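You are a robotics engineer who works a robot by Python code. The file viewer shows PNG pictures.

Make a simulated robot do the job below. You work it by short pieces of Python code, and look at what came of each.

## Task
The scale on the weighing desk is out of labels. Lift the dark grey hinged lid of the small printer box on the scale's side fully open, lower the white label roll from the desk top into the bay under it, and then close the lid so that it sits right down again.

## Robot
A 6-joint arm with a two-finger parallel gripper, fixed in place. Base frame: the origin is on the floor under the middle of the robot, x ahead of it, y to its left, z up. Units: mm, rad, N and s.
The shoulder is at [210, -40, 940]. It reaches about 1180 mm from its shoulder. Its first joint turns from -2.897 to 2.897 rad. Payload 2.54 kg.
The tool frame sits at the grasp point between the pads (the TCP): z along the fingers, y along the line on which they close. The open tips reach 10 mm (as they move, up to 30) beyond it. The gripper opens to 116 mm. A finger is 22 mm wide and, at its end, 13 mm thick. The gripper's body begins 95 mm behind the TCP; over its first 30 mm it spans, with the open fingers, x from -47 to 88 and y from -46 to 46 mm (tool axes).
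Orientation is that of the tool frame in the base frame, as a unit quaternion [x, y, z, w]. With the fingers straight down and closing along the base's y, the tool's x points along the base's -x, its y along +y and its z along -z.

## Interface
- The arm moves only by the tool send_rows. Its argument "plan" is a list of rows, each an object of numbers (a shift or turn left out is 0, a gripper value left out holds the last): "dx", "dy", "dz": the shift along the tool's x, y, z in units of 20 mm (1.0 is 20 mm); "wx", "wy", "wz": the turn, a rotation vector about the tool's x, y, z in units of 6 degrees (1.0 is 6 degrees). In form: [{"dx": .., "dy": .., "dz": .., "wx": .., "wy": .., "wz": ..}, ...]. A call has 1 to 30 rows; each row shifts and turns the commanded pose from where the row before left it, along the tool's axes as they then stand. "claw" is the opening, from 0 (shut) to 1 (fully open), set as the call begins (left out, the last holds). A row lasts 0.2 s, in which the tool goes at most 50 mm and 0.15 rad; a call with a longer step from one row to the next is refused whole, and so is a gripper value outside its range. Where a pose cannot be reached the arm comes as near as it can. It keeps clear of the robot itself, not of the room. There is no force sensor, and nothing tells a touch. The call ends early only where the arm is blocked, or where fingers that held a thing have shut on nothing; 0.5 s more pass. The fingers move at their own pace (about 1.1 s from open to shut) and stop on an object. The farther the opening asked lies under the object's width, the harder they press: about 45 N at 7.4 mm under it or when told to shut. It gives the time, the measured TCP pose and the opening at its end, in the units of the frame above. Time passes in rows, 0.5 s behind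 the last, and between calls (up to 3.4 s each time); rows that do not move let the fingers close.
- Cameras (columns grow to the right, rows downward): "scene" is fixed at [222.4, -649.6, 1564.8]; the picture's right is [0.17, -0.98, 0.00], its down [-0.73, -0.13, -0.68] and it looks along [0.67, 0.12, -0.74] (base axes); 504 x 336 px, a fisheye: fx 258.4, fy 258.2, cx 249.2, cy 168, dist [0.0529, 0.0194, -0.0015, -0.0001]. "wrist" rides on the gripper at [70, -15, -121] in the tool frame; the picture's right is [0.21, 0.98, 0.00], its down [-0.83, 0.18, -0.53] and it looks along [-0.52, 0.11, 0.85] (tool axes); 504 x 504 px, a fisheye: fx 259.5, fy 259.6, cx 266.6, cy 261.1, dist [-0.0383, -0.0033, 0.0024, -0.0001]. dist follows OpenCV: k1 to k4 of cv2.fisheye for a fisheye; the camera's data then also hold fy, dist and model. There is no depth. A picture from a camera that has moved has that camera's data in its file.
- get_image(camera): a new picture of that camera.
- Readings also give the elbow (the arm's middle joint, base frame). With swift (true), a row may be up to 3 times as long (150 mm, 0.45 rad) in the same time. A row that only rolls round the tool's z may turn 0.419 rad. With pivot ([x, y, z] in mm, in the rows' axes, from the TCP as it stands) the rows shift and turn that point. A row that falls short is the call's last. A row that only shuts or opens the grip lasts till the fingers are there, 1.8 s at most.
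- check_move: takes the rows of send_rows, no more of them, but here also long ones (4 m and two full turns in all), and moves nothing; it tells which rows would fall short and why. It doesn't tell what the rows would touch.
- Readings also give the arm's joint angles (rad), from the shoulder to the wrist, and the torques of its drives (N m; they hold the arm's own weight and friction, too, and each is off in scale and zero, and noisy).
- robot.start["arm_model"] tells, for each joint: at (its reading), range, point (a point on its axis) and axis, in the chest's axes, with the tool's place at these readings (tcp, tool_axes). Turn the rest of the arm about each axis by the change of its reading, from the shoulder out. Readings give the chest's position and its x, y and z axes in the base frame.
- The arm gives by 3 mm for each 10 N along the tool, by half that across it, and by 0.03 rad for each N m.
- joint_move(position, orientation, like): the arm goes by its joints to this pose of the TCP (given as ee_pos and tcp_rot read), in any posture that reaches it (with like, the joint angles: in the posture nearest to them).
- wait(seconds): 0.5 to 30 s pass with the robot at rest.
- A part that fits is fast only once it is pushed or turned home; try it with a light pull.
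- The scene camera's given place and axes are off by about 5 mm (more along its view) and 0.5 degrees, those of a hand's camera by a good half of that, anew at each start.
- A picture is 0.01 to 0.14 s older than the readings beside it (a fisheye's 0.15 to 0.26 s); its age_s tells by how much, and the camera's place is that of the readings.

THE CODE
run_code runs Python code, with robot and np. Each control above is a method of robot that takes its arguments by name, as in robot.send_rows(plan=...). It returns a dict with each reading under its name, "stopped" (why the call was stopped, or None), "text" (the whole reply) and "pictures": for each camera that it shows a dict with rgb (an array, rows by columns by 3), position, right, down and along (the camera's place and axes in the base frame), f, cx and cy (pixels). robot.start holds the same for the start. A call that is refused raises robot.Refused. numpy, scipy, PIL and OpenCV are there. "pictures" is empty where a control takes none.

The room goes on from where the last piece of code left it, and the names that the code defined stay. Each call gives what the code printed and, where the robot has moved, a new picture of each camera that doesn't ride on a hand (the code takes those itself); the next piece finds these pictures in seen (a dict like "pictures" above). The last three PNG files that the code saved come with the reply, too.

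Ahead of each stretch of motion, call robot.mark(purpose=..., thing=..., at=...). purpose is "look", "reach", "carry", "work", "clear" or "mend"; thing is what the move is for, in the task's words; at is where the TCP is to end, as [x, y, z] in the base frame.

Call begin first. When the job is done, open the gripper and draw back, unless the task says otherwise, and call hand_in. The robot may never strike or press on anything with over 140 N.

Request:
begin()

```text
The code runs in /workdir/runs/start0.
time: 0.0
ee_pos: [490.5, 59.7, 1328.1]
tcp_rot: [0.0, 1.0, 0.001, 0.002]
finger_gap: 116.2
joint angles: [-0.34, -0.314, 0.0, 1.012, 0.0, 1.567, 0.34]
joint torques: [0.39, -3.62, -1.27, -11.75, 0.04, 0.03, -0.06]
elbow: [80.3, -87.1, 1360.9]
chest position: [210.3, -0.4, 939.7]
chest axes: [[1.0, -0.0002, -0.0003], [0.0002, 1.0, 0.0001], [0.0003, -0.0001, 1.0]]
at 0 s; pictures: scene
```

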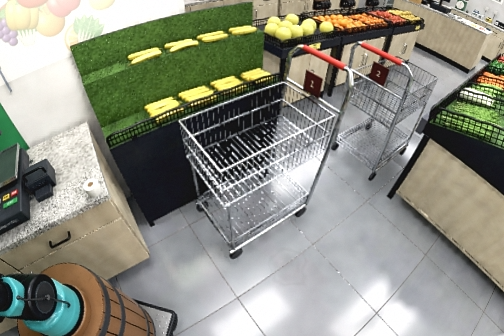

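```python
from PIL import Image
import cv2
print(robot.start.keys())
print(robot.start['arm_model'])
print(robot.start['text'])
s=robot.get_image(camera='scene'); w=robot.get_image(camera='wrist')
print(s.keys()); 
S0=s['pictures']['scene']; W0=w['pictures']['wrist']
print({k:v for k,v in S0.items() if k!='rgb'}); print({k:v for k,v in W0.items() if k!='rgb'})
Image.fromarray(S0['rgb']).crop((0,90,168,300)).resize((1008,1260),Image.BICUBIC).save('s.png')
Image.fromarray(W0['rgb']).resize((1008,1008),Image.BICUBIC).save('w.png')
```

```text
dict_keys(['stopped', 'text', 'time', 'ee_pos', 'tcp_rot', 'finger_gap', 'joint angles', 'joint torques', 'elbow', 'chest position', 'chest axes', 'pictures', 'arm_model'])
{'at': [-0.33999, -0.31468, 0.0, 1.01194, 0.0007, 1.56783, 0.33964], 'range': [[-2.86234, 2.86234], [-0.90757, 1.46608], [0.0, 0.0], [0.48869, 2.9147], [-2.86234, 2.86234], [-2.00713, 2.00713], [-3.00197, 3.00197]], 'point': [[-0.2, -40.0, -160.2], [-0.2, -39.9, -0.2], [-39.2, -53.7, 126.8], [-130.2, -85.9, 423.1], [185.3, 25.8, 632.5], [279.6, 59.1, 632.5], [279.8, 59.2, 567.5]], 'axis': [[0.0003, -0.0001, -1.0], [0.0, 0.0, 0.0], [0.0, 0.0, 0.0], [0.0, 0.0, 0.0], [0.9428, 0.3335, 0.0002], [-0.3335, 0.9428, 0.0006], [0.0028, 0.0017, -1.0]], 'slides': [False, False, False, False, False, False, False], 'tcp': [280.3, 59.5, 387.5], 'tool_axes': [[-1.0, -0.0003, -0.0028], [-0.0003, 1.0, 0.0017], [0.0028, 0.0017, -1.0]]}
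time: 0.0
ee_pos: [490.5, 59.7, 1328.1]
tcp_rot: [0.0, 1.0, 0.001, 0.002]
finger_gap: 116.2
joint angles: [-0.34, -0.314, 0.0, 1.012, 0.0, 1.567, 0.34]
joint torques: [0.39, -3.62, -1.27, -11.75, 0.04, 0.03, -0.06]
elbow: [80.3, -87.1, 1360.9]
chest position: [210.3, -0.4, 939.7]
chest axes: [[1.0, -0.0002, -0.0003], [0.0002, 1.0, 0.0001], [0.0003, -0.0001, 1.0]]
dict_keys(['stopped', 'text', 'taken', 'pictures'])
{'position': array([ 222.4, -649.6, 1564.8]), 'right': array([ 0.1742, -0.9847,  0.    ]), 'down': array([-0.7262, -0.1285, -0.6754]), 'along': array([ 0.6651,  0.1176, -0.7375]), 'f': 258.4, 'cx': 249.2, 'cy': 168.0, 'fy': 258.2, 'dist': array([ 0.0529,  0.0194, -0.0015, -0.0001]), 'model': 'fisheye', 'age_s': 0.206}
{'position': array([ 419.5,   44.6, 1447.4]), 'right': array([-2.151e-01,  9.766e-01,  8.000e-04]), 'down': array([0.8243, 0.1811, 0.5363]), 'along': array([ 0.5237,  0.116 , -0.844 ]), 'f': 259.5, 'cx': 266.6, 'cy': 261.1, 'fy': 259.6, 'dist': array([-0.0383, -0.0033,  0.0024, -0.0001]), 'model': 'fisheye', 'age_s': 0.223}
at 0 s; pictures: s.png, w.png
```

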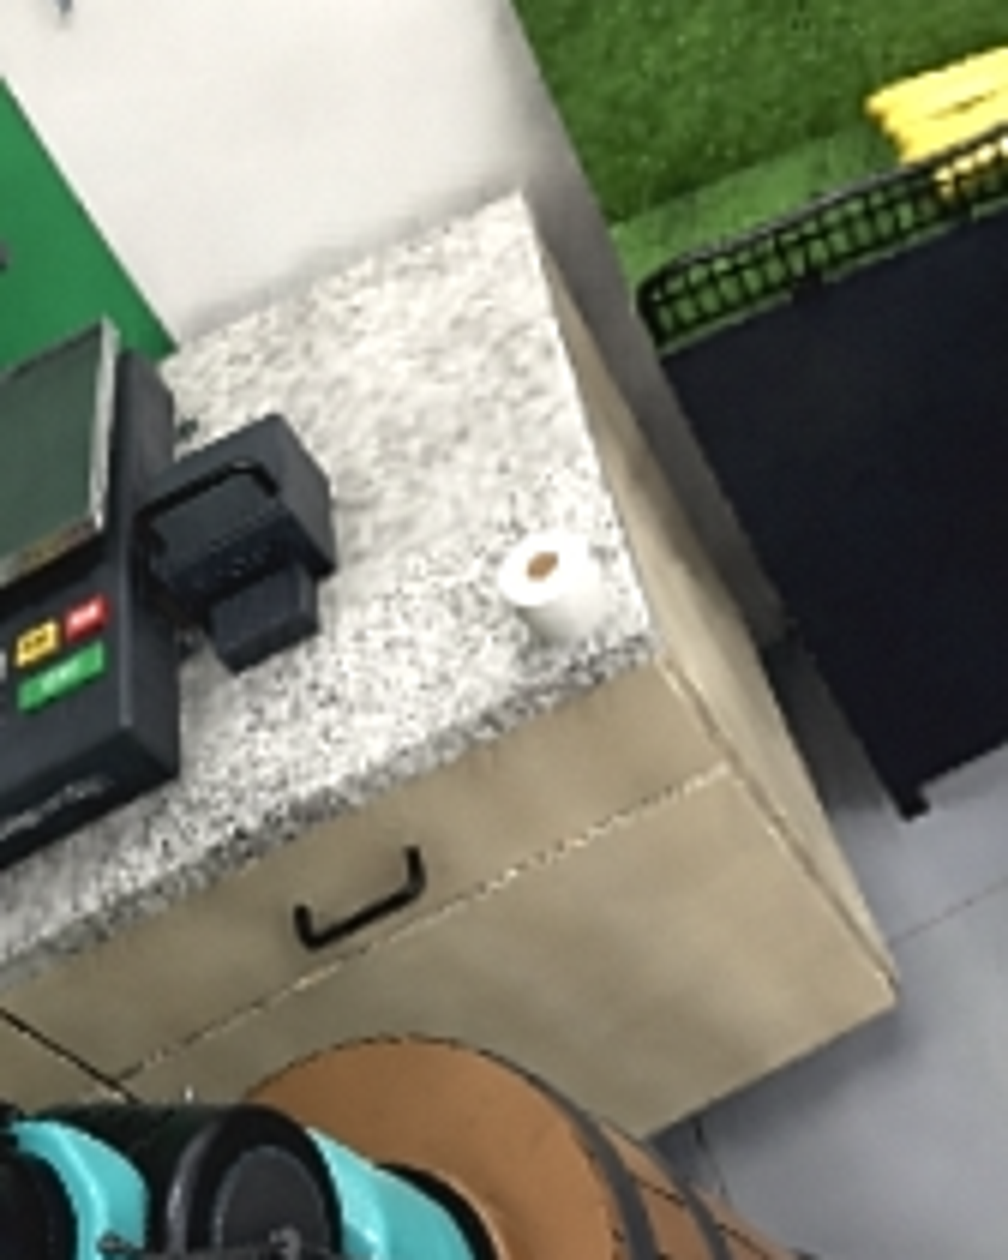

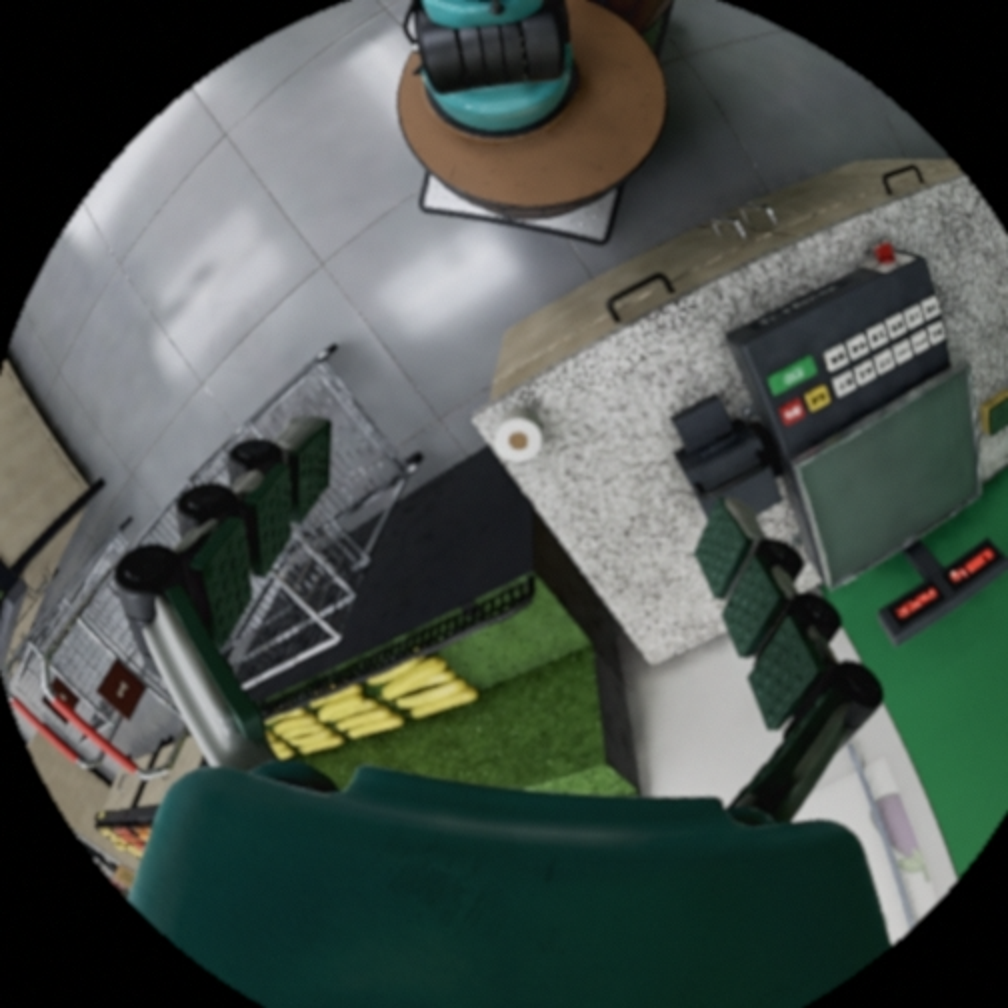

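```python
from scipy.spatial.transform import Rotation as Rot
np.set_printoptions(precision=3,suppress=True,linewidth=150)
def KD(P):
    return np.array([[P['f'],0,P['cx']],[0,P['fy'],P['cy']],[0,0,1.]]), np.array(P['dist'],float)
def Rc(P): return np.array([P['right'],P['down'],P['along']]).T
def ray(P,u,v):
    K,D=KD(P)
    x=(u-K[0,2])/K[0,0]; y=(v-K[1,2])/K[1,1]
    rd=np.hypot(x,y); th=rd
    for i in range(30):
        th=rd/(1+D[0]*th**2+D[1]*th**4+D[2]*th**6+D[3]*th**8)
    d=np.array([np.sin(th)*x/max(rd,1e-9),np.sin(th)*y/max(rd,1e-9),np.cos(th)])
    d=Rc(P)@d
    return d/np.linalg.norm(d)
def proj(P,X):
    X=np.atleast_2d(np.array(X,float)); K,D=KD(P)
    c=(X-P['position'])@Rc(P)
    r=np.hypot(c[:,0],c[:,1]); th=np.arctan2(r,c[:,2])
    rd=th*(1+D[0]*th**2+D[1]*th**4+D[2]*th**6+D[3]*th**8)
    return np.stack([K[0,2]+K[0,0]*rd*c[:,0]/np.maximum(r,1e-9),K[1,2]+K[1,1]*rd*c[:,1]/np.maximum(r,1e-9)],1)
def onz(P,u,v,z):
    d=ray(P,u,v); return P['position']+d*(z-P['position'][2])/d[2]
def tri(*obs):
    A=np.zeros((3,3));b=np.zeros(3)
    for P,u,v in obs:
        d=ray(P,u,v);M=np.eye(3)-np.outer(d,d);A+=M;b+=M@P['position']
    X=np.linalg.solve(A,b)
    return X,[np.round(proj(P,X)[0]-[u,v],1) for P,u,v in obs]
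def crop(P,box,name,sc=8,gam=1.0,grid=True,pts=None):
    x0,y0,x1,y1=box
    im=P['rgb'][y0:y1,x0:x1].astype(float)/255
    im=(np.clip(im,0,1)**gam*255).astype(np.uint8)
    im=cv2.resize(im,None,fx=sc,fy=sc,interpolation=cv2.INTER_CUBIC)
    if grid:
        for x in range((x0//10+1)*10,x1,10):
            X=int((x-x0+.5)*sc); cv2.line(im,(X,0),(X,10),(255,0,0),1); cv2.putText(im,str(x),(X-12,24),0,0.4,(255,0,0),1)
        for y in range((y0//10+1)*10,y1,10):
            Y=int((y-y0+.5)*sc); cv2.line(im,(0,Y),(10,Y),(255,0,0),1); cv2.putText(im,str(y),(12,Y+4),0,0.4,(255,0,0),1)
    if pts is not None:
        for p in proj(P,pts):
            cv2.circle(im,(int((p[0]-x0+.5)*sc),int((p[1]-y0+.5)*sc)),3,(255,0,255),-1)
    Image.fromarray(im).save(name)
def sp(x,y): return (S0,x/6-.5,90+y/6-.5)
def wp(x,y): return (W0,x/2-.5,y/2-.5)
print('roll top',tri(sp(542,566),wp(518,441)))
print('desk corner front',tri(sp(655,632),wp(473,420)))
print('desk corner back',tri(sp(521,192),wp(650,664)))
print('red',tri(sp(86,615),wp(792,412)))
print('green',tri(sp(61,678),wp(793,375)))
def avg(cam,n=6):
    L=[robot.get_image(camera=cam)['pictures'][cam] for i in range(n)]
    P=dict(L[-1]); P['rgb']=np.mean([l['rgb'].astype(float) for l in L],0); return P
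S0=avg('scene');W0=avg('wrist')
crop(S0,(10,145,75,215),'s.png',14,0.55)
crop(W0,(325,185,405,270),'w.png',12,0.55)
```

```text
roll top (array([681.105,  81.434, 837.984]), [array([-0. ,  0.1]), array([-0. ,  0.1])])
desk corner front (array([688.003,  17.861, 775.492]), [array([ 0.1, -0.2]), array([ 0.1, -0.3])])
desk corner back (array([1078.119,  410.05 ,  812.414]), [array([-0.2,  1.1]), array([-0.4,  1.5])])
red (array([534.92 , 404.463, 882.821]), [array([ 0.5, -0.6]), array([ 0.7, -1. ])])
green (array([488.1  , 390.243, 876.957]), [array([ 0.9, -0.8]), array([ 1.1, -1.5])])
at 0 s; pictures: s.png, w.png
```

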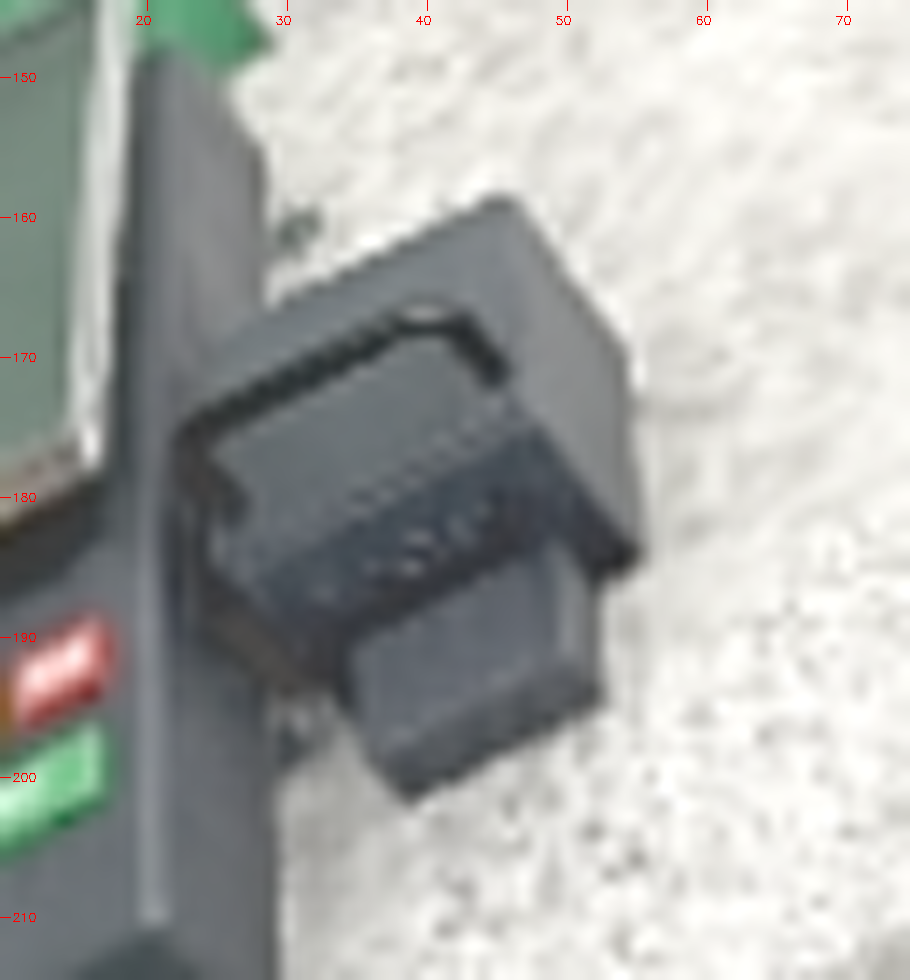

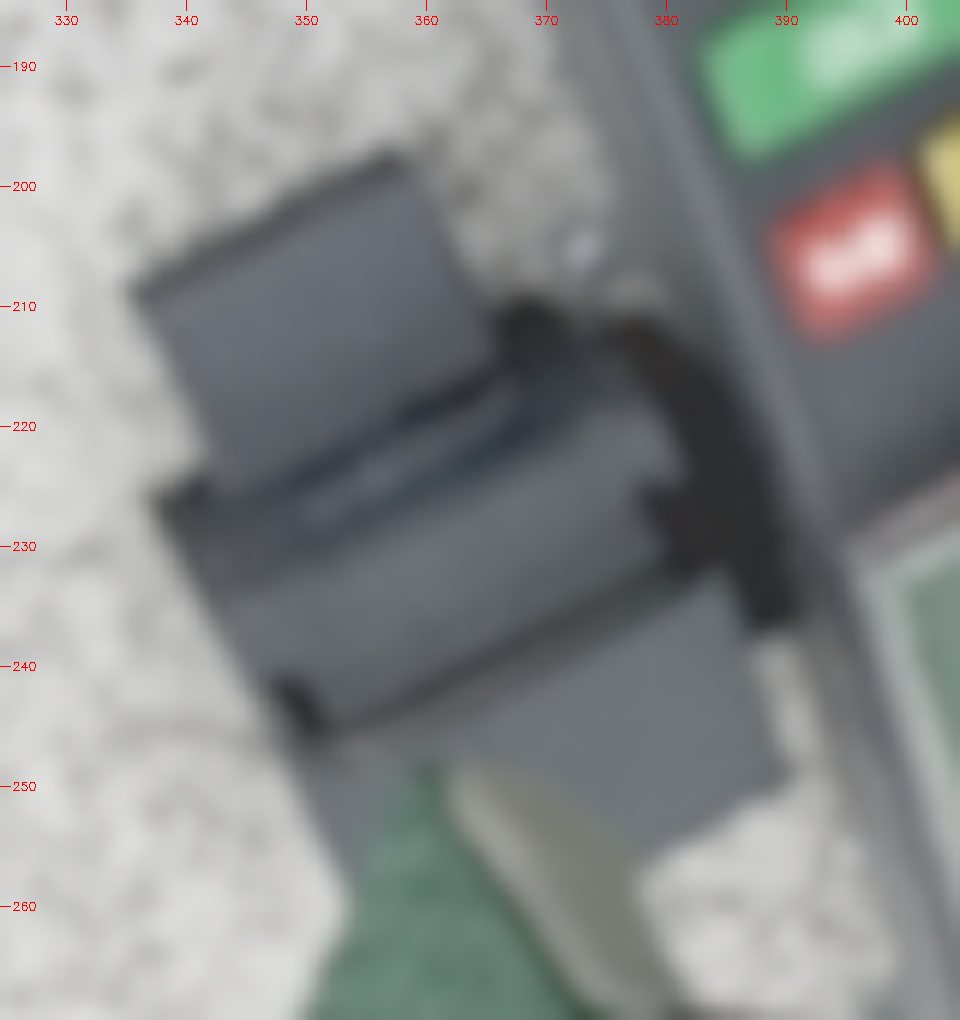

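```python
def sp(x,y): return (S0,10+x/14-.5,145+y/14-.5)
def wp(x,y): return (W0,325+x/12-.5,185+y/12-.5)
for n,a,b in [('handle foot R',(497,378),(288,690)),('handle foot L',(235,510),(655,495)),('handle corner R',(440,312),(325,735)),('handle corner L',(190,435),(715,560)),
 ('lid front R',(530,415),(215,605)),('lid front L',(250,580),(640,385)),('chute front R top',(590,650),(140,305)),('chute front L top',(385,760),(405,175)),('box bottom front R',(640,565),(145,500))]:
    print(n,tri(sp(*a),wp(*b)))
for z in [860,870,880]:
    print(z,onz(*sp(505,198),z),onz(*sp(530,415),z),onz(*wp(790,785),z),onz(*wp(640,385),z))
for z in [770,780,790]:
    print(z,onz(S0,655/6-.5,90+632/6-.5,z),onz(S0,521/6-.5,90+192/6-.5,z),onz(S0,0,90+965/6,z),onz(W0,473/2,420/2,z),onz(W0,650/2,664/2,z),onz(W0,965/2,178/2,z))
```

```text
handle foot R (array([668.635, 315.844, 880.148]), [array([ 0.1, -0.2]), array([ 0.1, -0.3])])
handle foot L (array([601.103, 380.577, 882.767]), [array([ 0.3, -0.4]), array([ 0.4, -0.8])])
handle corner R (array([662.685, 310.724, 915.252]), [array([-0.1,  0.2]), array([-0.1,  0.3])])
handle corner L (array([604.369, 383.769, 910.449]), [array([ 0., -0.]), array([ 0., -0.])])
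lid front R (array([657.027, 293.303, 877.575]), [array([-0.2,  0.3]), array([-0.3,  0.6])])
lid front L (array([585.794, 376.211, 865.454]), [array([0., 0.]), array([-0.,  0.])])
chute front R top (array([615.575, 276.231, 818.406]), [array([-0.3,  0.4]), array([-0.4,  0.8])])
chute front L top (array([564.8  , 326.616, 819.43 ]), [array([ 0.3, -0.4]), array([ 0.4, -0.7])])
box bottom front R (array([662.15 , 299.727, 803.167]), [array([ 0.2, -0.4]), array([ 0.3, -0.6])])
860 [751.215 405.409 860.   ] [670.083 317.723 860.   ] [671.253 462.193 860.   ] [587.259 379.335 860.   ]
870 [743.712 390.44  870.   ] [663.731 303.999 870.   ] [666.967 455.084 870.   ] [584.403 373.637 870.   ]
880 [736.209 375.471 880.   ] [657.379 290.274 880.   ] [662.681 447.975 880.   ] [581.547 367.938 880.   ]
770 [690.016  22.371 770.   ] [1135.837  475.163  770.   ] [303.879 408.034 770.   ] [692.564  19.056 770.   ] [1115.638  435.854  770.   ] [ 30.543 688.581 770.   ]
780 [684.133  13.917 780.   ] [1124.345  461.011  780.   ] [302.854 394.727 780.   ] [688.533  19.433 780.   ] [1105.361  430.078  780.   ] [ 36.285 679.074 780.   ]
790 [678.249   5.462 790.   ] [1112.852  446.86   790.   ] [301.829 381.42  790.   ] [684.502  19.81  790.   ] [1095.084  424.303  790.   ] [ 42.026 669.567 790.   ]
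at 0 s; pictures: none, as the robot has not moved
```

```python
U=np.array([1,1,0])/2**.5; Rr=np.array([1,-1,0])/2**.5; Z=np.array([0,0,1.])
O=np.array([634,347,0.])
def loc(X): X=np.array(X)-O; return np.array([X@Rr,X@U,X[2]])
def wor(r,u,z): return O+r*Rr+u*U+z*Z
def sp(x,y): return (S0,x/6-.5,90+y/6-.5)
def wp(x,y): return (W0,x/2-.5,y/2-.5)
for n,a,b in [('platter FR',(97,530),(797,460)),('platter BR',(105,320),(832,588))]:
    X,e=tri(sp(*a),wp(*b));print(n,loc(X),e)
for z in [1000,1050,1100,1150]:
    print(z,loc(onz(*wp(893,643),z)),loc(onz(*wp(880,612),z)),loc(onz(*wp(945,590),z)))
print('platter FL',loc(onz(*wp(968,370),915)))
print('roll',loc([681,81,838]),'wall',loc([1110,435,780]))
state=dict(robot.start)
def pose():
    return np.array(state['ee_pos'],float),Rot.from_quat(state['tcp_rot'])
def Rtilt(t,side=-1):
    # t>0: hand leans to the back; side=-1: camera on the scale's side
    t=np.radians(t); z=-(np.cos(t)*Z+np.sin(t)*U); x=side*Rr; y=np.cross(z,x)
    return Rot.from_matrix(np.array([x,y,z]).T)
def rows_from(poses,start=None):
    p,R=start or pose(); rows=[]
    for q,Q in poses:
        d=R.inv().apply(q-p)/20; w=(R.inv()*Q).as_rotvec()/np.radians(6)
        rows.append(dict(dx=float(d[0]),dy=float(d[1]),dz=float(d[2]),wx=float(w[0]),wy=float(w[1]),wz=float(w[2])))
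        p,R=q,Q
    return rows
def line(a,b,step=35,ang=0.11,nmin=2,ease=True):
    (p,R),(q,Q)=a,b; w=(R.inv()*Q).as_rotvec()
    k=1.35 if ease else 1
    n=max(nmin,int(np.ceil(k*max(np.linalg.norm(q-p)/step,np.linalg.norm(w)/ang))))
    out=[]
    for i in range(1,n+1):
        s=i/n
        if ease: s=0.4*s+0.6*(0.5-0.5*np.cos(np.pi*s))
        out.append((p+(q-p)*s,R*Rot.from_rotvec(w*s)))
    return out
for side in (-1,1):
    ps=[(wor(0,-60,990),Rtilt(-35,side)),(wor(0,-10,925),Rtilt(-35,side)),(wor(0,70,990),Rtilt(0,side)),(wor(0,170,975),Rtilt(35,side))]
    print(side,robot.check_move(plan=rows_from(ps))['text'])
```

```text
platter FR [-86.682  22.088 907.492] [array([ 0.3, -0.4]), array([ 0.4, -0.7])]
platter BR [-71.642 235.409 942.817] [array([-0.1,  0.2]), array([-0.1,  0.3])]
1000 [-143.91   371.515 1000.   ] [-125.025  272.671 1000.   ] [-254.781  320.178 1000.   ]
1050 [-120.881  289.148 1050.   ] [-104.106  201.35  1050.   ] [-219.362  243.548 1050.   ]
1100 [ -97.852  206.781 1100.   ] [ -83.188  130.03  1100.   ] [-183.942  166.919 1100.   ]
1150 [ -74.823  124.414 1150.   ] [ -62.269   58.71  1150.   ] [-148.522   90.289 1150.   ]
platter FL [-405.861   33.327  915.   ]
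roll [ 221.324 -154.856  838.   ] wall [274.357 398.808 780.   ]
-1 would fall short: row 4 (row 4: joint 5 at its end (1 is at the shoulder); short by 28.0 mm and 0.175 rad; no clear posture reaches the last pose from here; it does with the tool turned by [0.192, -0.192, 0.0] rad about the base axes)
1 would fall short: row 4 (row 4: joint 5 at its end (1 is at the shoulder); short by 28.0 mm and 0.175 rad; no clear posture reaches the last pose from here; it does with the tool turned by [0.192, -0.192, 0.0] rad about the base axes)
at 0 s; pictures: scene
```

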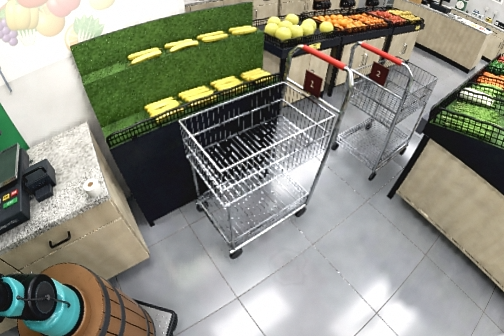

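```python
def go(poses,claw=None,start=None,check=True):
    global state
    rows=rows_from(poses,start)
    assert len(rows)<=30,len(rows)
    if check:
        c=robot.check_move(plan=rows)['text']
        if 'would fall short' in c: print('CHECK',c); return
    kw={} if claw is None else dict(claw=claw)
    state=robot.send_rows(plan=rows,**kw)
    p,R=pose(); q,Q=poses[-1]
    print('stopped',state['stopped'],'t',state['time'],'loc',loc(p),'err',loc(p)-loc(q),'rot err',(Q.inv()*R).as_rotvec(),'gap',state['finger_gap'])
    print(' q',state['joint angles'],'tau',state['joint torques'])
T=Rtilt(-35,1); bar=wor(0,0,912)
p1=bar-T.apply([0,0,85])
robot.mark(purpose='reach',thing="printer lid's handle",at=p1.tolist())
ps=line(pose(),(p1,T),step=45,ang=0.145);print(len(ps))
go(ps,claw=0.3)
W1=avg('wrist');S1=avg('scene')
crop(W1,(0,0,504,504),'w.png',2,0.7,grid=False)
crop(S1,(0,90,168,300),'s.png',5,0.7)
```

```text
23
stopped None t 5.0 loc [  1.131 -48.649 981.1  ] err [ 1.131  0.105 -0.528] rot err [-0.002 -0.003 -0.004] gap 34.3
 q [-0.714, -0.124, 0.0, 2.103, 0.054, 0.965, -1.662] tau [1.11, -11.14, -1.3, -13.68, 0.14, -1.01, -0.08]
at 5 s; pictures: scene, w.png, s.png
```

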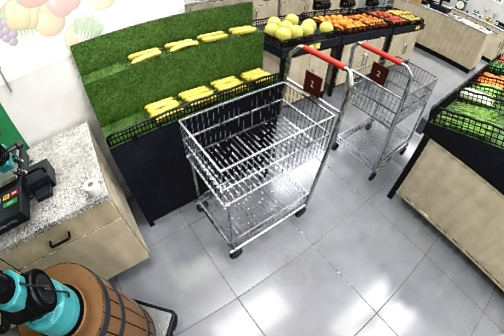

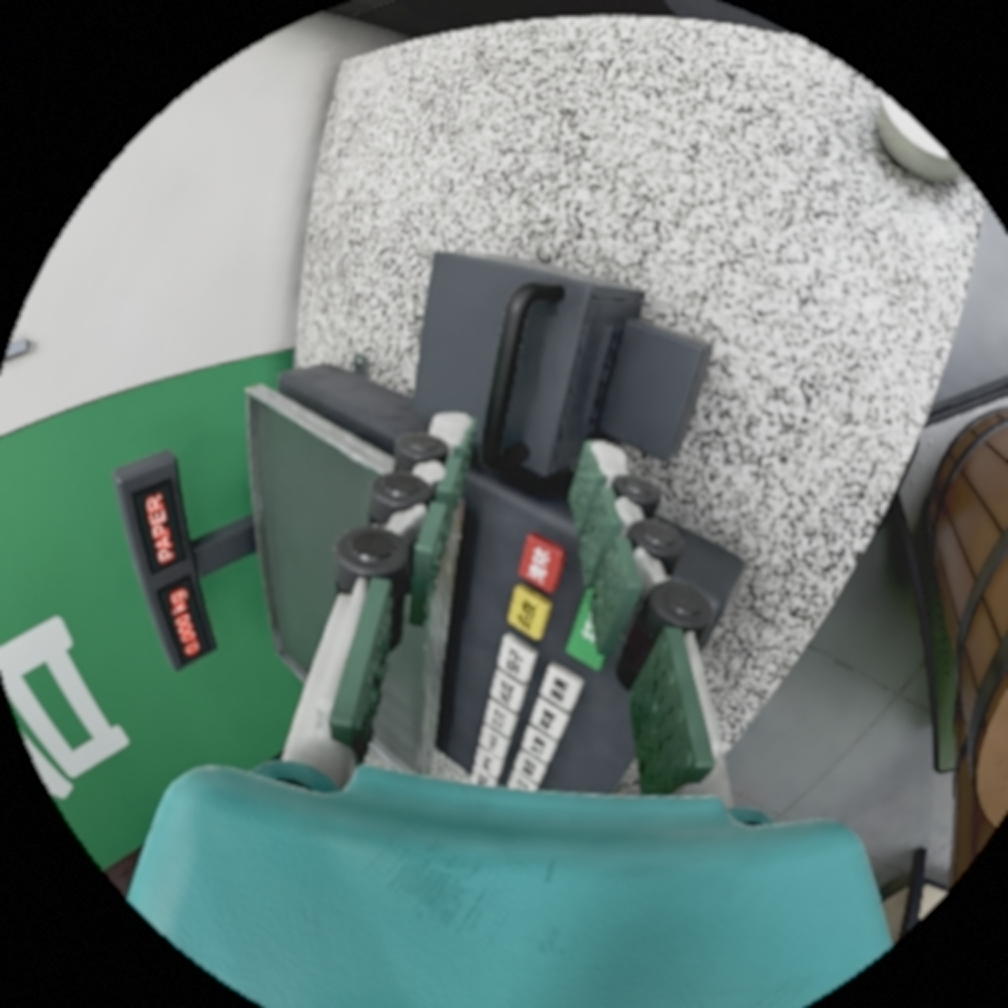

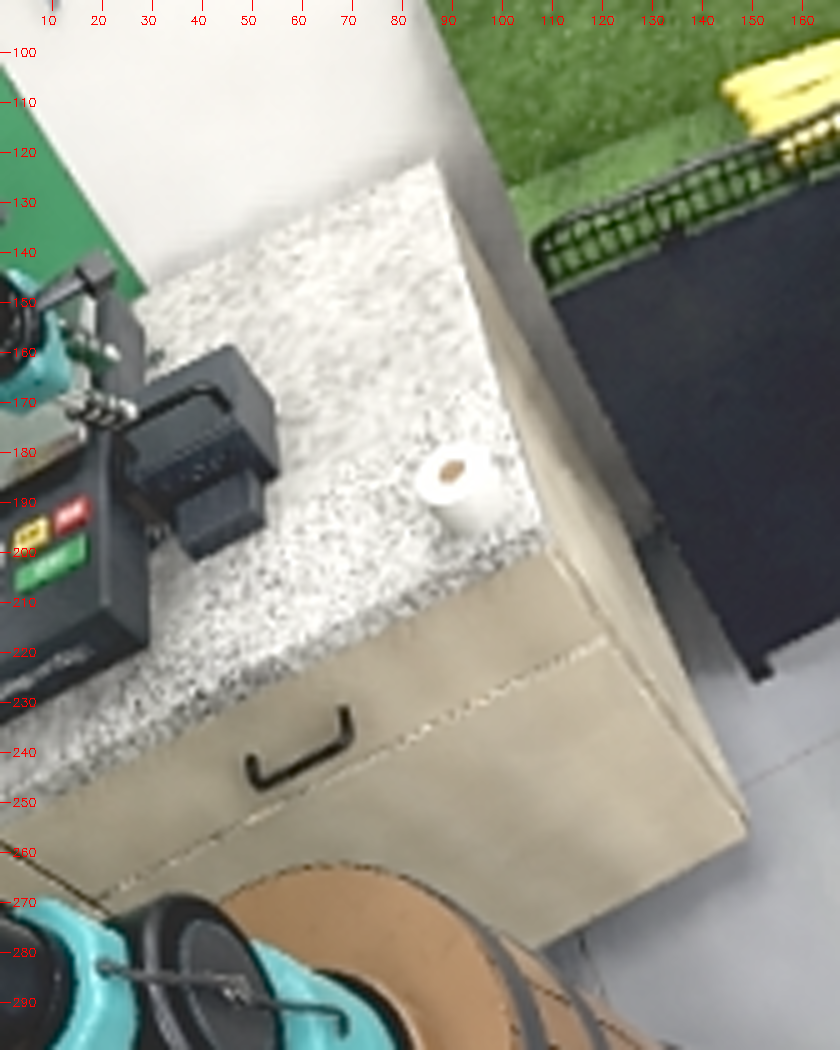

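```python
def crop2(P,box,name,sc=8,lo=0,hi=100,gam=0.8,pts=None,lines=None):
    Q=dict(P);Q['rgb']=np.clip((P['rgb']-lo)/(hi-lo),0,1)*255
    crop(Q,box,name,sc,gam,True,pts)
    if lines is not None:
        im=np.array(Image.open(name));x0,y0=box[:2]
        for a,b in lines:
            pp=proj(P,np.linspace(a,b,15)); pp=((pp-[x0,y0]+.5)*sc).astype(np.int32)
            cv2.polylines(im,[pp],False,(255,255,0),1,cv2.LINE_AA)
        Image.fromarray(im).save(name)
crop2(W1,(195,115,365,260),'w.png',7,0,110)
crop2(S0,(10,145,75,215),'s.png',14,0,110)
```

```text
at 5 s; pictures: w.png, s.png
```

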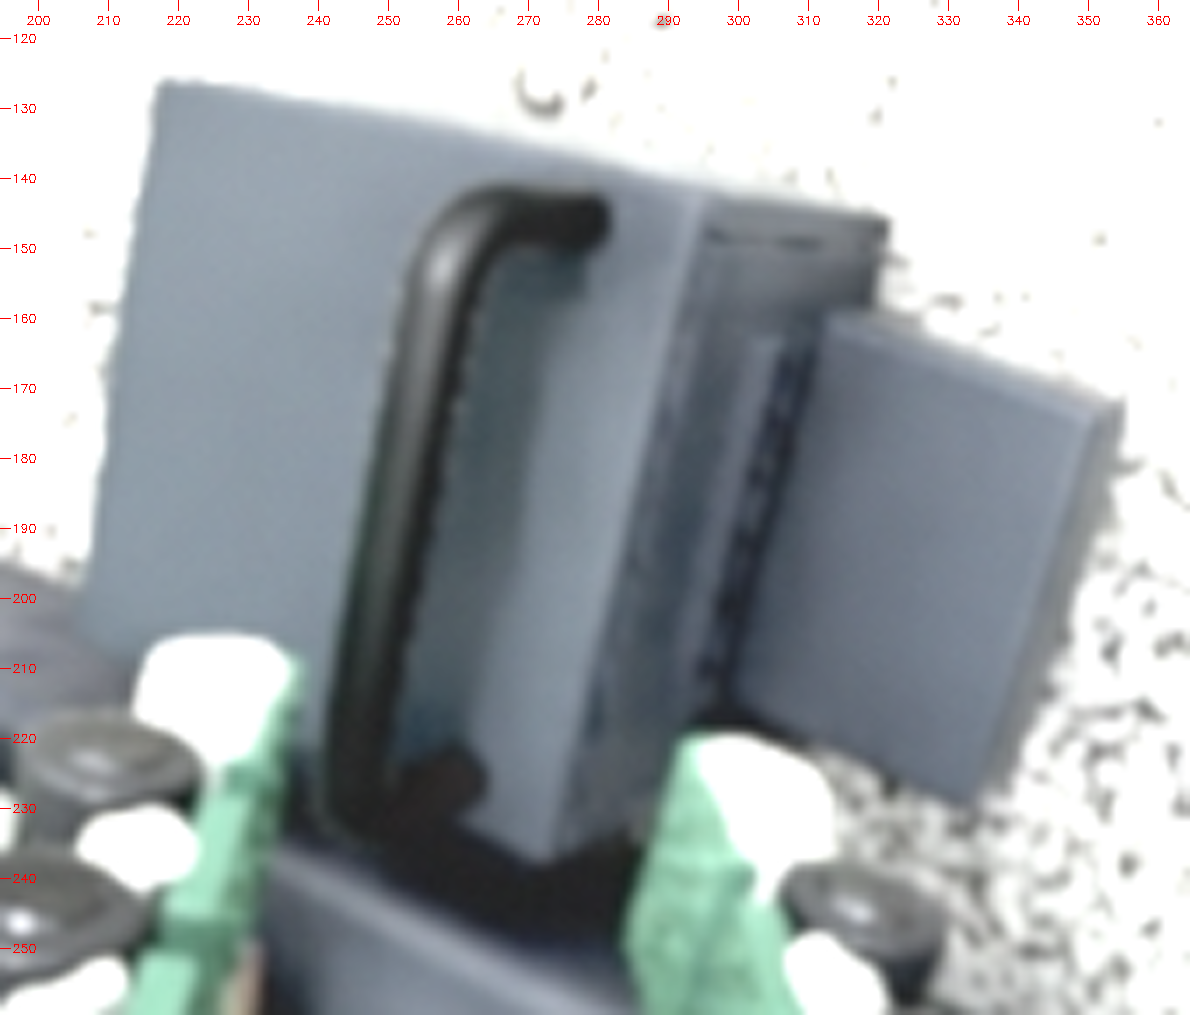

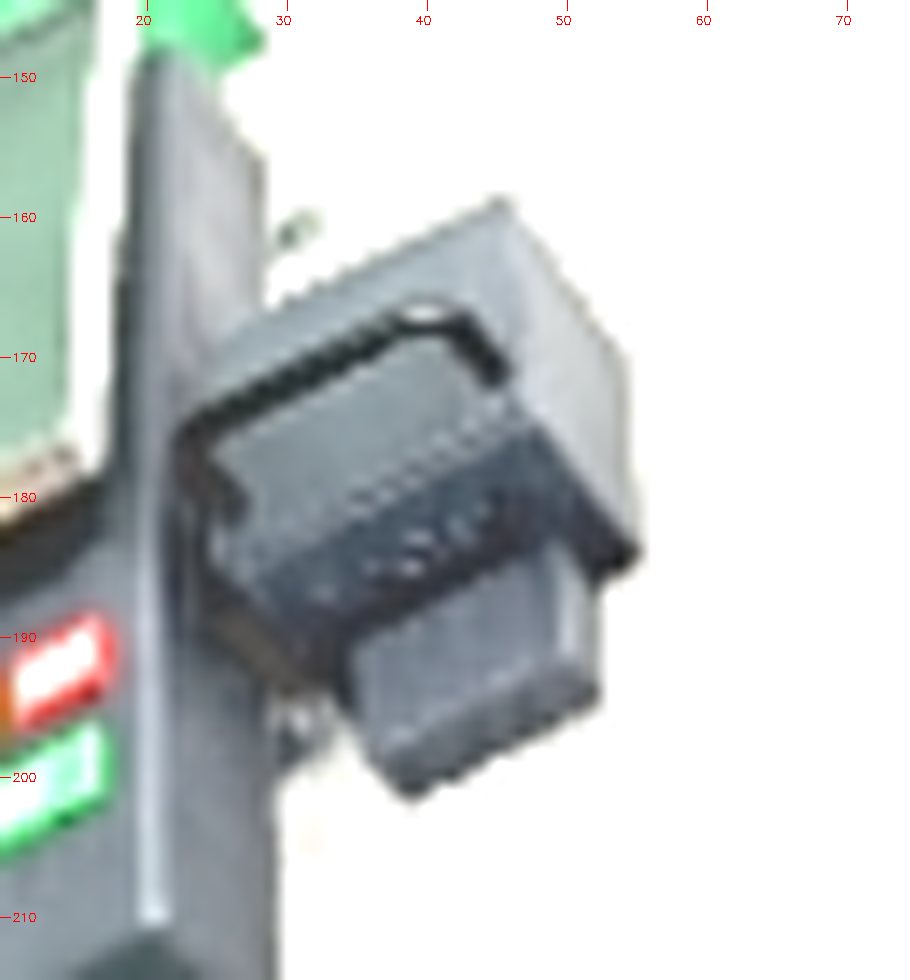

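```python
from scipy.optimize import least_squares
def sp(x,y): return (S0,10+x/14-.5,145+y/14-.5)
def wp(x,y): return (W0,325+x/12-.5,185+y/12-.5)
def w1(x,y): return (W1,195+x/7-.5,115+y/7-.5)
obs={'FR':[sp(530,415),wp(215,605),w1(705,192)],'FL':[sp(245,585),wp(650,390),w1(545,865)],'BR':[sp(503,196),w1(160,78)],'BL':[wp(792,787),w1(75,635)],
'footR':[sp(497,378),wp(288,690),w1(585,222)],'footL':[sp(235,510),wp(655,495),w1(460,775)],
'chFR':[sp(590,650),wp(135,300),w1(1105,402)],'chFL':[sp(385,760),wp(405,170),w1(955,805)],'botFR':[sp(642,565),wp(140,495),w1(892,217)]}
for k,o in obs.items():
    X,e=tri(*o);print(k,loc(X),e, '| wrist only',loc(tri(*o[-2:])[0]))
# handle bar line
def plane(a,b):
    n=np.cross(ray(*a),ray(*b));n/=np.linalg.norm(n);return n,n@a[0]['position']
pls=[plane(sp(220,415),sp(380,328)),plane(wp(400,725),wp(640,592)),plane(w1(437,330),w1(365,700))]
for r in (-30,0,30):
    A=np.array([p[0] for p in pls]+[Rr]);b=np.array([p[1] for p in pls]+[Rr@O+r]); wts=np.array([1/12,1/6,1/2,1])
    X=np.linalg.lstsq(A*wts[:,None],b*wts,rcond=None)[0];print(loc(X),A@X-b)
# finger tips in tool frame
p,R=pose()
for n,(x,y),yy in [('tipA',(303,660),-17.15),('tipB',(680,738),17.15)]:
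    d=R.inv().apply(ray(*w1(x,y)));c=R.inv().apply(W1['position']-p)
    print(n,c+d*(11-c[0])/d[0], c+d*(yy-c[1])/d[1])
d=R.inv().apply(ray(*w1(622,925)));print(c+d*(-11-c[0])/d[0],c+d*(17.15-c[1])/d[1])
print('display',tri((W0,893/2,643/2),(W1,172/2,450/2)),loc(tri((W0,893/2,643/2),(W1,114/2,468/2))[0]),loc(tri((W0,917/2,603/2),(W1,160/2,527/2))[0]))
print('desk back corner',loc(tri((W0,650/2,664/2),(W1,340/2,60/2))[0]))
```

```text
FR [ 51.018  -1.12  863.838] [array([ 0.6, -0.2]), array([2.5, 3.6]), array([11.9,  4.1])] | wrist only [ 44.075  88.673 703.894]
FL [-63.463   9.317 847.219] [array([ 1. , -0.3]), array([2.1, 2.3]), array([6.1, 3.5])] | wrist only [-64.968  15.114 836.672]
BR [ 48.548 105.964 873.433] [array([ 0.1, -0.2]), array([0.6, 0.8])] | wrist only [ 48.548 105.964 873.433]
BL [-52.617 105.387 869.308] [array([0.1, 1.3]), array([2.4, 1.4])] | wrist only [-52.617 105.387 869.308]
footR [ 44.004  15.634 871.946] [array([ 0.5, -0.5]), array([2. , 1.6]), array([7.9, 1.6])] | wrist only [ 43.568  30.522 849.361]
footL [-50.232  19.24  867.079] [array([ 1.7, -0.5]), array([1.5, 1.7]), array([4., 7.])] | wrist only [-53.391  32.206 846.212]
chFR [ 33.499 -43.8   800.07 ] [array([0.9, 0.4]), array([2.5, 3.7]), array([7.8, 4.2])] | wrist only [ 27.299 -13.297 711.154]
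chFL [-41.976 -41.006 797.498] [array([ 1.5, -0.2]), array([3.3, 2.5]), array([7.1, 3.6])] | wrist only [-47.408 -29.539 765.188]
botFR [ 50.714   4.674 787.674] [array([ 1. , -0.6]), array([2.8, 2.1]), array([7.8, 2.8])] | wrist only [ 48.963  57.369 676.855]
[-30.001  20.321 902.814] [-0.508  9.833 -1.106 -0.001]
[ -0.002  20.305 903.683] [-0.516  9.98  -1.122 -0.002]
[ 29.998  20.288 904.553] [-0.524 10.127 -1.139 -0.002]
tipA [ 11.    -19.574  28.048] [ 38.517 -17.15  -41.757]
tipB [11.    14.088 27.333] [ 4.766 17.15  43.071]
[-11.     14.594  32.225] [-18.05   17.15   45.567]
display (array([823.436, 795.556, 939.978]), [array([ 1.8, -5. ]), array([-5.1, -5.8])]) [-135.725  329.111 1026.244] [-202.03   314.427  994.288]
desk back corner [261.969 397.547 783.672]
at 5 s; pictures: none, as the robot has not moved
```

```python
W1b=avg('wrist')
print({k:v for k,v in W1.items() if k!='rgb'});print({k:v for k,v in W1b.items() if k!='rgb'})
g=lambda P:cv2.cvtColor(P['rgb'].astype(np.float32),cv2.COLOR_RGB2GRAY)
print(cv2.phaseCorrelate(g(W1)[30:200,180:420],g(W1b)[30:200,180:420]))
print(state['text'])
p,R=pose();print(R.inv().apply(W1['position']-p),R.inv().as_matrix()@Rc(W1))
R0=Rot.from_quat(robot.start['tcp_rot']);print(R0.inv().apply(W0['position']-robot.start['ee_pos']),R0.inv().as_matrix()@Rc(W0))
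crop2(W1b,(195,115,365,260),'w.png',7,0,110)
crop(W0,(350,110,504,330),'w0.png',6,0.7)
crop(W1b,(200,240,380,400),'w1.png',7,0.7)
```

```text
{'position': array([ 609.8,  223.1, 1087.3]), 'right': array([-0.414, -0.719, -0.558]), 'down': array([-0.905,  0.26 ,  0.336]), 'along': array([-0.097,  0.644, -0.759]), 'f': 259.5, 'cx': 266.6, 'cy': 261.1, 'fy': 259.6, 'dist': array([-0.038, -0.003,  0.002, -0.   ]), 'model': 'fisheye', 'age_s': 0.239}
{'position': array([ 609.8,  223.1, 1087.3]), 'right': array([-0.414, -0.719, -0.558]), 'down': array([-0.905,  0.26 ,  0.336]), 'along': array([-0.097,  0.644, -0.759]), 'f': 259.5, 'cx': 266.6, 'cy': 261.1, 'fy': 259.6, 'dist': array([-0.038, -0.003,  0.002, -0.   ]), 'model': 'fisheye', 'age_s': 0.239}
((0.0028399452614991105, 0.0018334190683475526), 1.0003818508430764)
time: 5.0
ee_pos: [600.4, 311.8, 981.1]
tcp_rot: [0.882, -0.363, 0.114, -0.277]
finger_gap: 34.3
joint angles: [-0.714, -0.124, 0.0, 2.103, 0.054, 0.965, -1.662]
joint torques: [1.11, -11.14, -1.3, -13.68, 0.14, -1.01, -0.08]
elbow: [170.2, -74.5, 1382.4]
joints allow a turn about the tool's z of: [4.538, -1.222]
chest position: [210.4, -0.1, 939.7]
chest axes: [[1.0, 0.0, -0.0003], [0.0, 1.0, -0.0002], [0.0003, 0.0002, 1.0]]
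[  69.112  -14.455 -119.37 ] [[ 0.213 -0.826 -0.522]
 [ 0.977  0.179  0.114]
 [-0.001 -0.535  0.845]]
[  70.522  -14.861 -119.613] [[ 0.215 -0.826 -0.52 ]
 [ 0.977  0.182  0.114]
 [ 0.    -0.533  0.846]]
at 5 s; pictures: w.png, w0.png, w1.png
```

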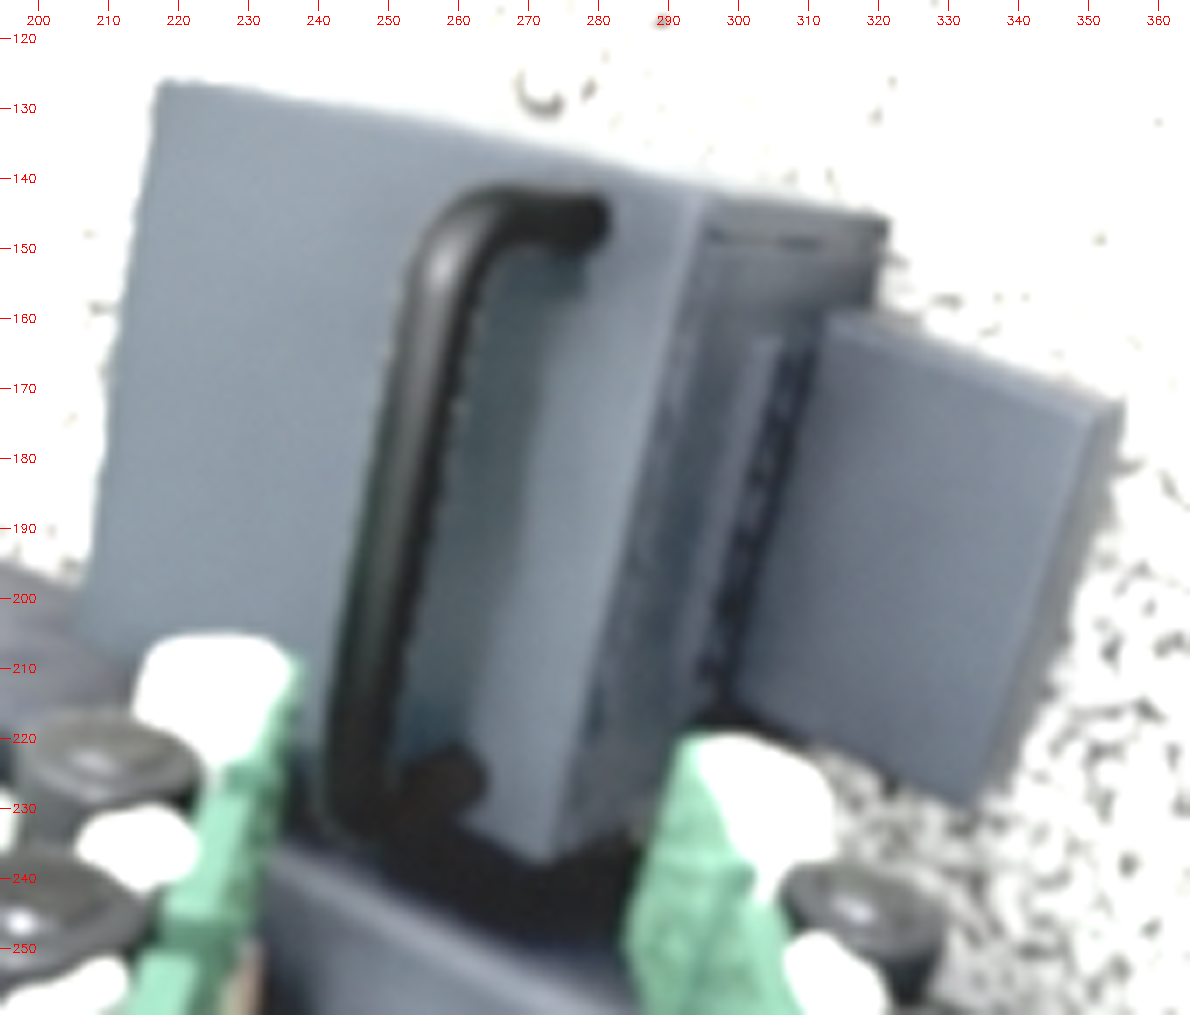

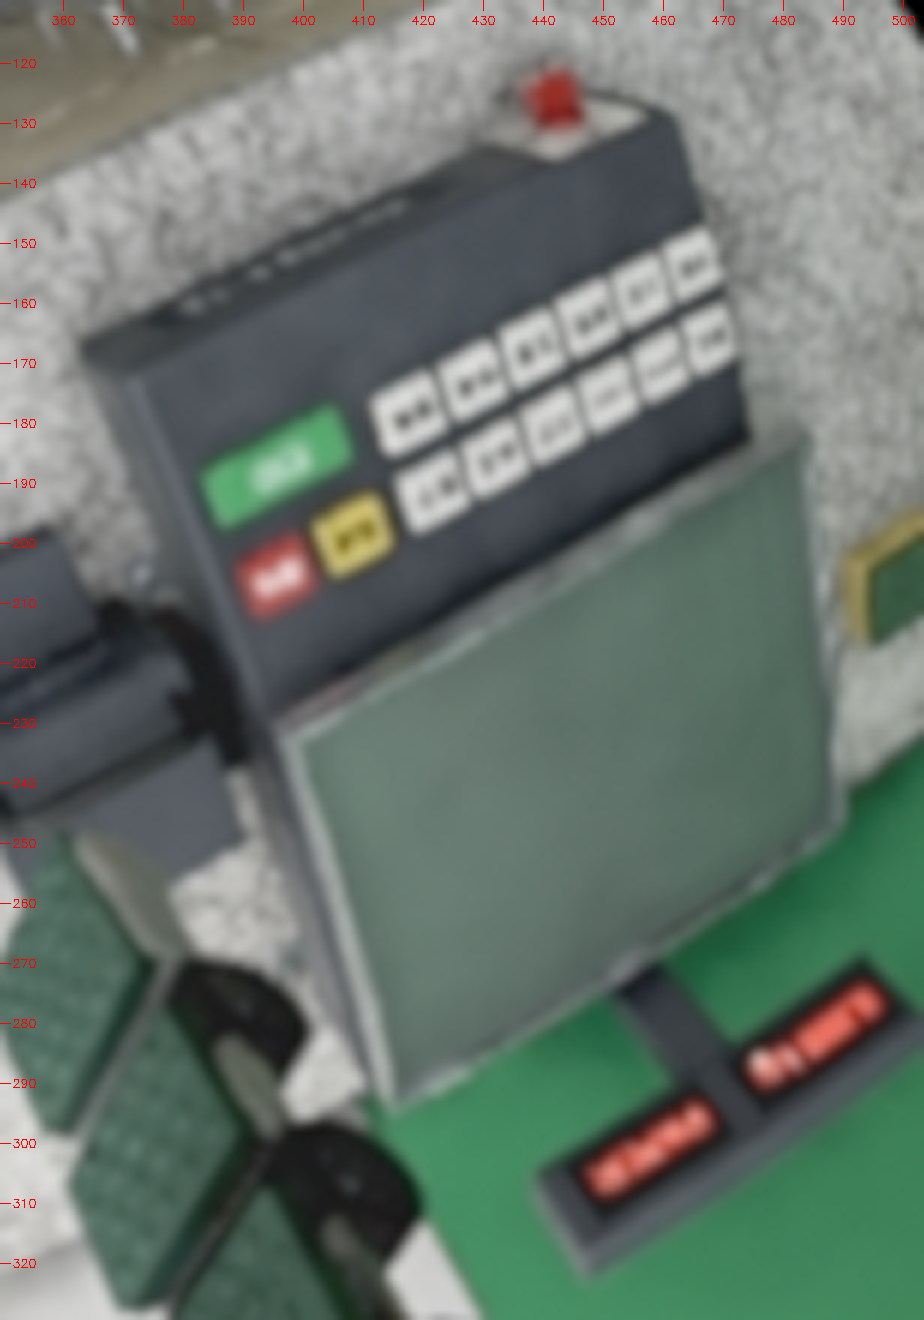

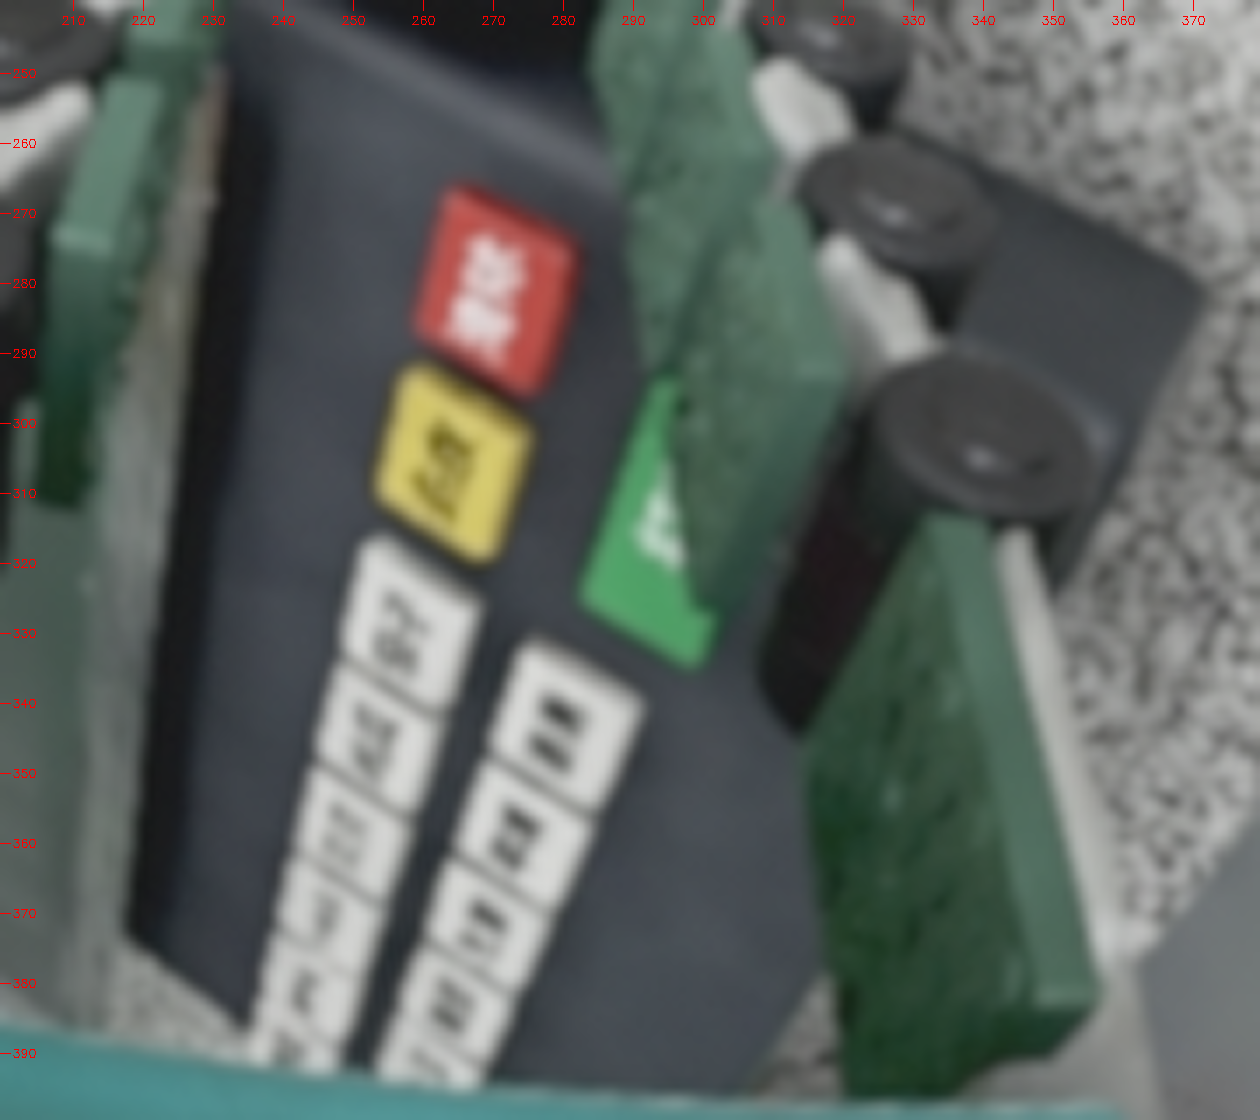

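```python
def ortho(P,z,r0=-120,r1=290,u0=-220,u1=400,res=1.0):
    rr,uu=np.meshgrid(np.arange(r0,r1,res),np.arange(u1,u0,-res))
    X=O+rr.reshape(-1,1)*Rr+uu.reshape(-1,1)*U+z*Z
    pp=proj(P,X).astype(np.float32).reshape(*rr.shape,2)
    return cv2.remap(P['rgb'].astype(np.float32),pp[...,0],pp[...,1],cv2.INTER_CUBIC)
oS,o0,o1=[ortho(P,780) for P in (S0,W0,W1)]
Image.fromarray(np.clip(np.hstack([oS,o0,o1]),0,255).astype(np.uint8)).save('o.png')
def hp(o,s):
    g=o.mean(2); return cv2.GaussianBlur(g,(0,0),s)-cv2.GaussianBlur(g,(0,0),8)
def match(a,b,x,y,h=30,m=35):
    t=a[y-h:y+h,x-h:x+h]; bb=np.pad(b,80); s=bb[80+y-h-m:80+y+h+m,80+x-h-m:80+x+h+m]
    c=cv2.matchTemplate(s,t,cv2.TM_CCOEFF_NORMED); j,i=np.unravel_index(c.argmax(),c.shape)
    return i-m,j-m,round(float(c.max()),2)
a=hp(o1,2.0);b0=hp(o0,.5);bS=hp(oS,1)
desk=[]
for r,u in [(0,-140),(70,-140),(130,-120),(110,-40),(190,-40),(110,40),(200,40),(110,120),(200,120),(120,200),(200,200),(120,290),(200,300),(40,290)]:
    x,y=r+120,400-u
    m0=match(a,b0,x,y);mS=match(a,bS,x,y);print(r,u,m0,mS);desk.append((r,u,m0,mS))
```

```text
0 -140 (np.int64(-2), np.int64(24), 0.79) (np.int64(-12), np.int64(19), 0.68)
70 -140 (np.int64(2), np.int64(27), 0.74) (np.int64(-7), np.int64(21), 0.6)
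130 -120 (np.int64(5), np.int64(27), 0.78) (np.int64(-2), np.int64(20), 0.73)
110 -40 (np.int64(6), np.int64(23), 0.78) (np.int64(-3), np.int64(12), 0.69)
190 -40 (np.int64(9), np.int64(25), 0.84) (np.int64(3), np.int64(14), 0.53)
110 40 (np.int64(8), np.int64(20), 0.83) (np.int64(-1), np.int64(6), 0.46)
200 40 (np.int64(12), np.int64(23), 0.84) (np.int64(5), np.int64(8), 0.62)
110 120 (np.int64(10), np.int64(18), 0.84) (np.int64(-1), np.int64(0), 0.7)
200 120 (np.int64(14), np.int64(21), 0.82) (np.int64(6), np.int64(4), 0.56)
120 200 (np.int64(14), np.int64(18), 0.55) (np.int64(1), np.int64(-7), 0.63)
200 200 (np.int64(15), np.int64(19), 0.8) (np.int64(5), np.int64(-3), 0.63)
120 290 (np.int64(15), np.int64(15), 0.43) (np.int64(4), np.int64(-12), 0.51)
200 300 (np.int64(17), np.int64(17), 0.83) (np.int64(10), np.int64(-13), 0.59)
40 290 (np.int64(8), np.int64(-30), 0.23) (np.int64(-3), np.int64(-16), 0.58)
at 5 s; pictures: o.png
```

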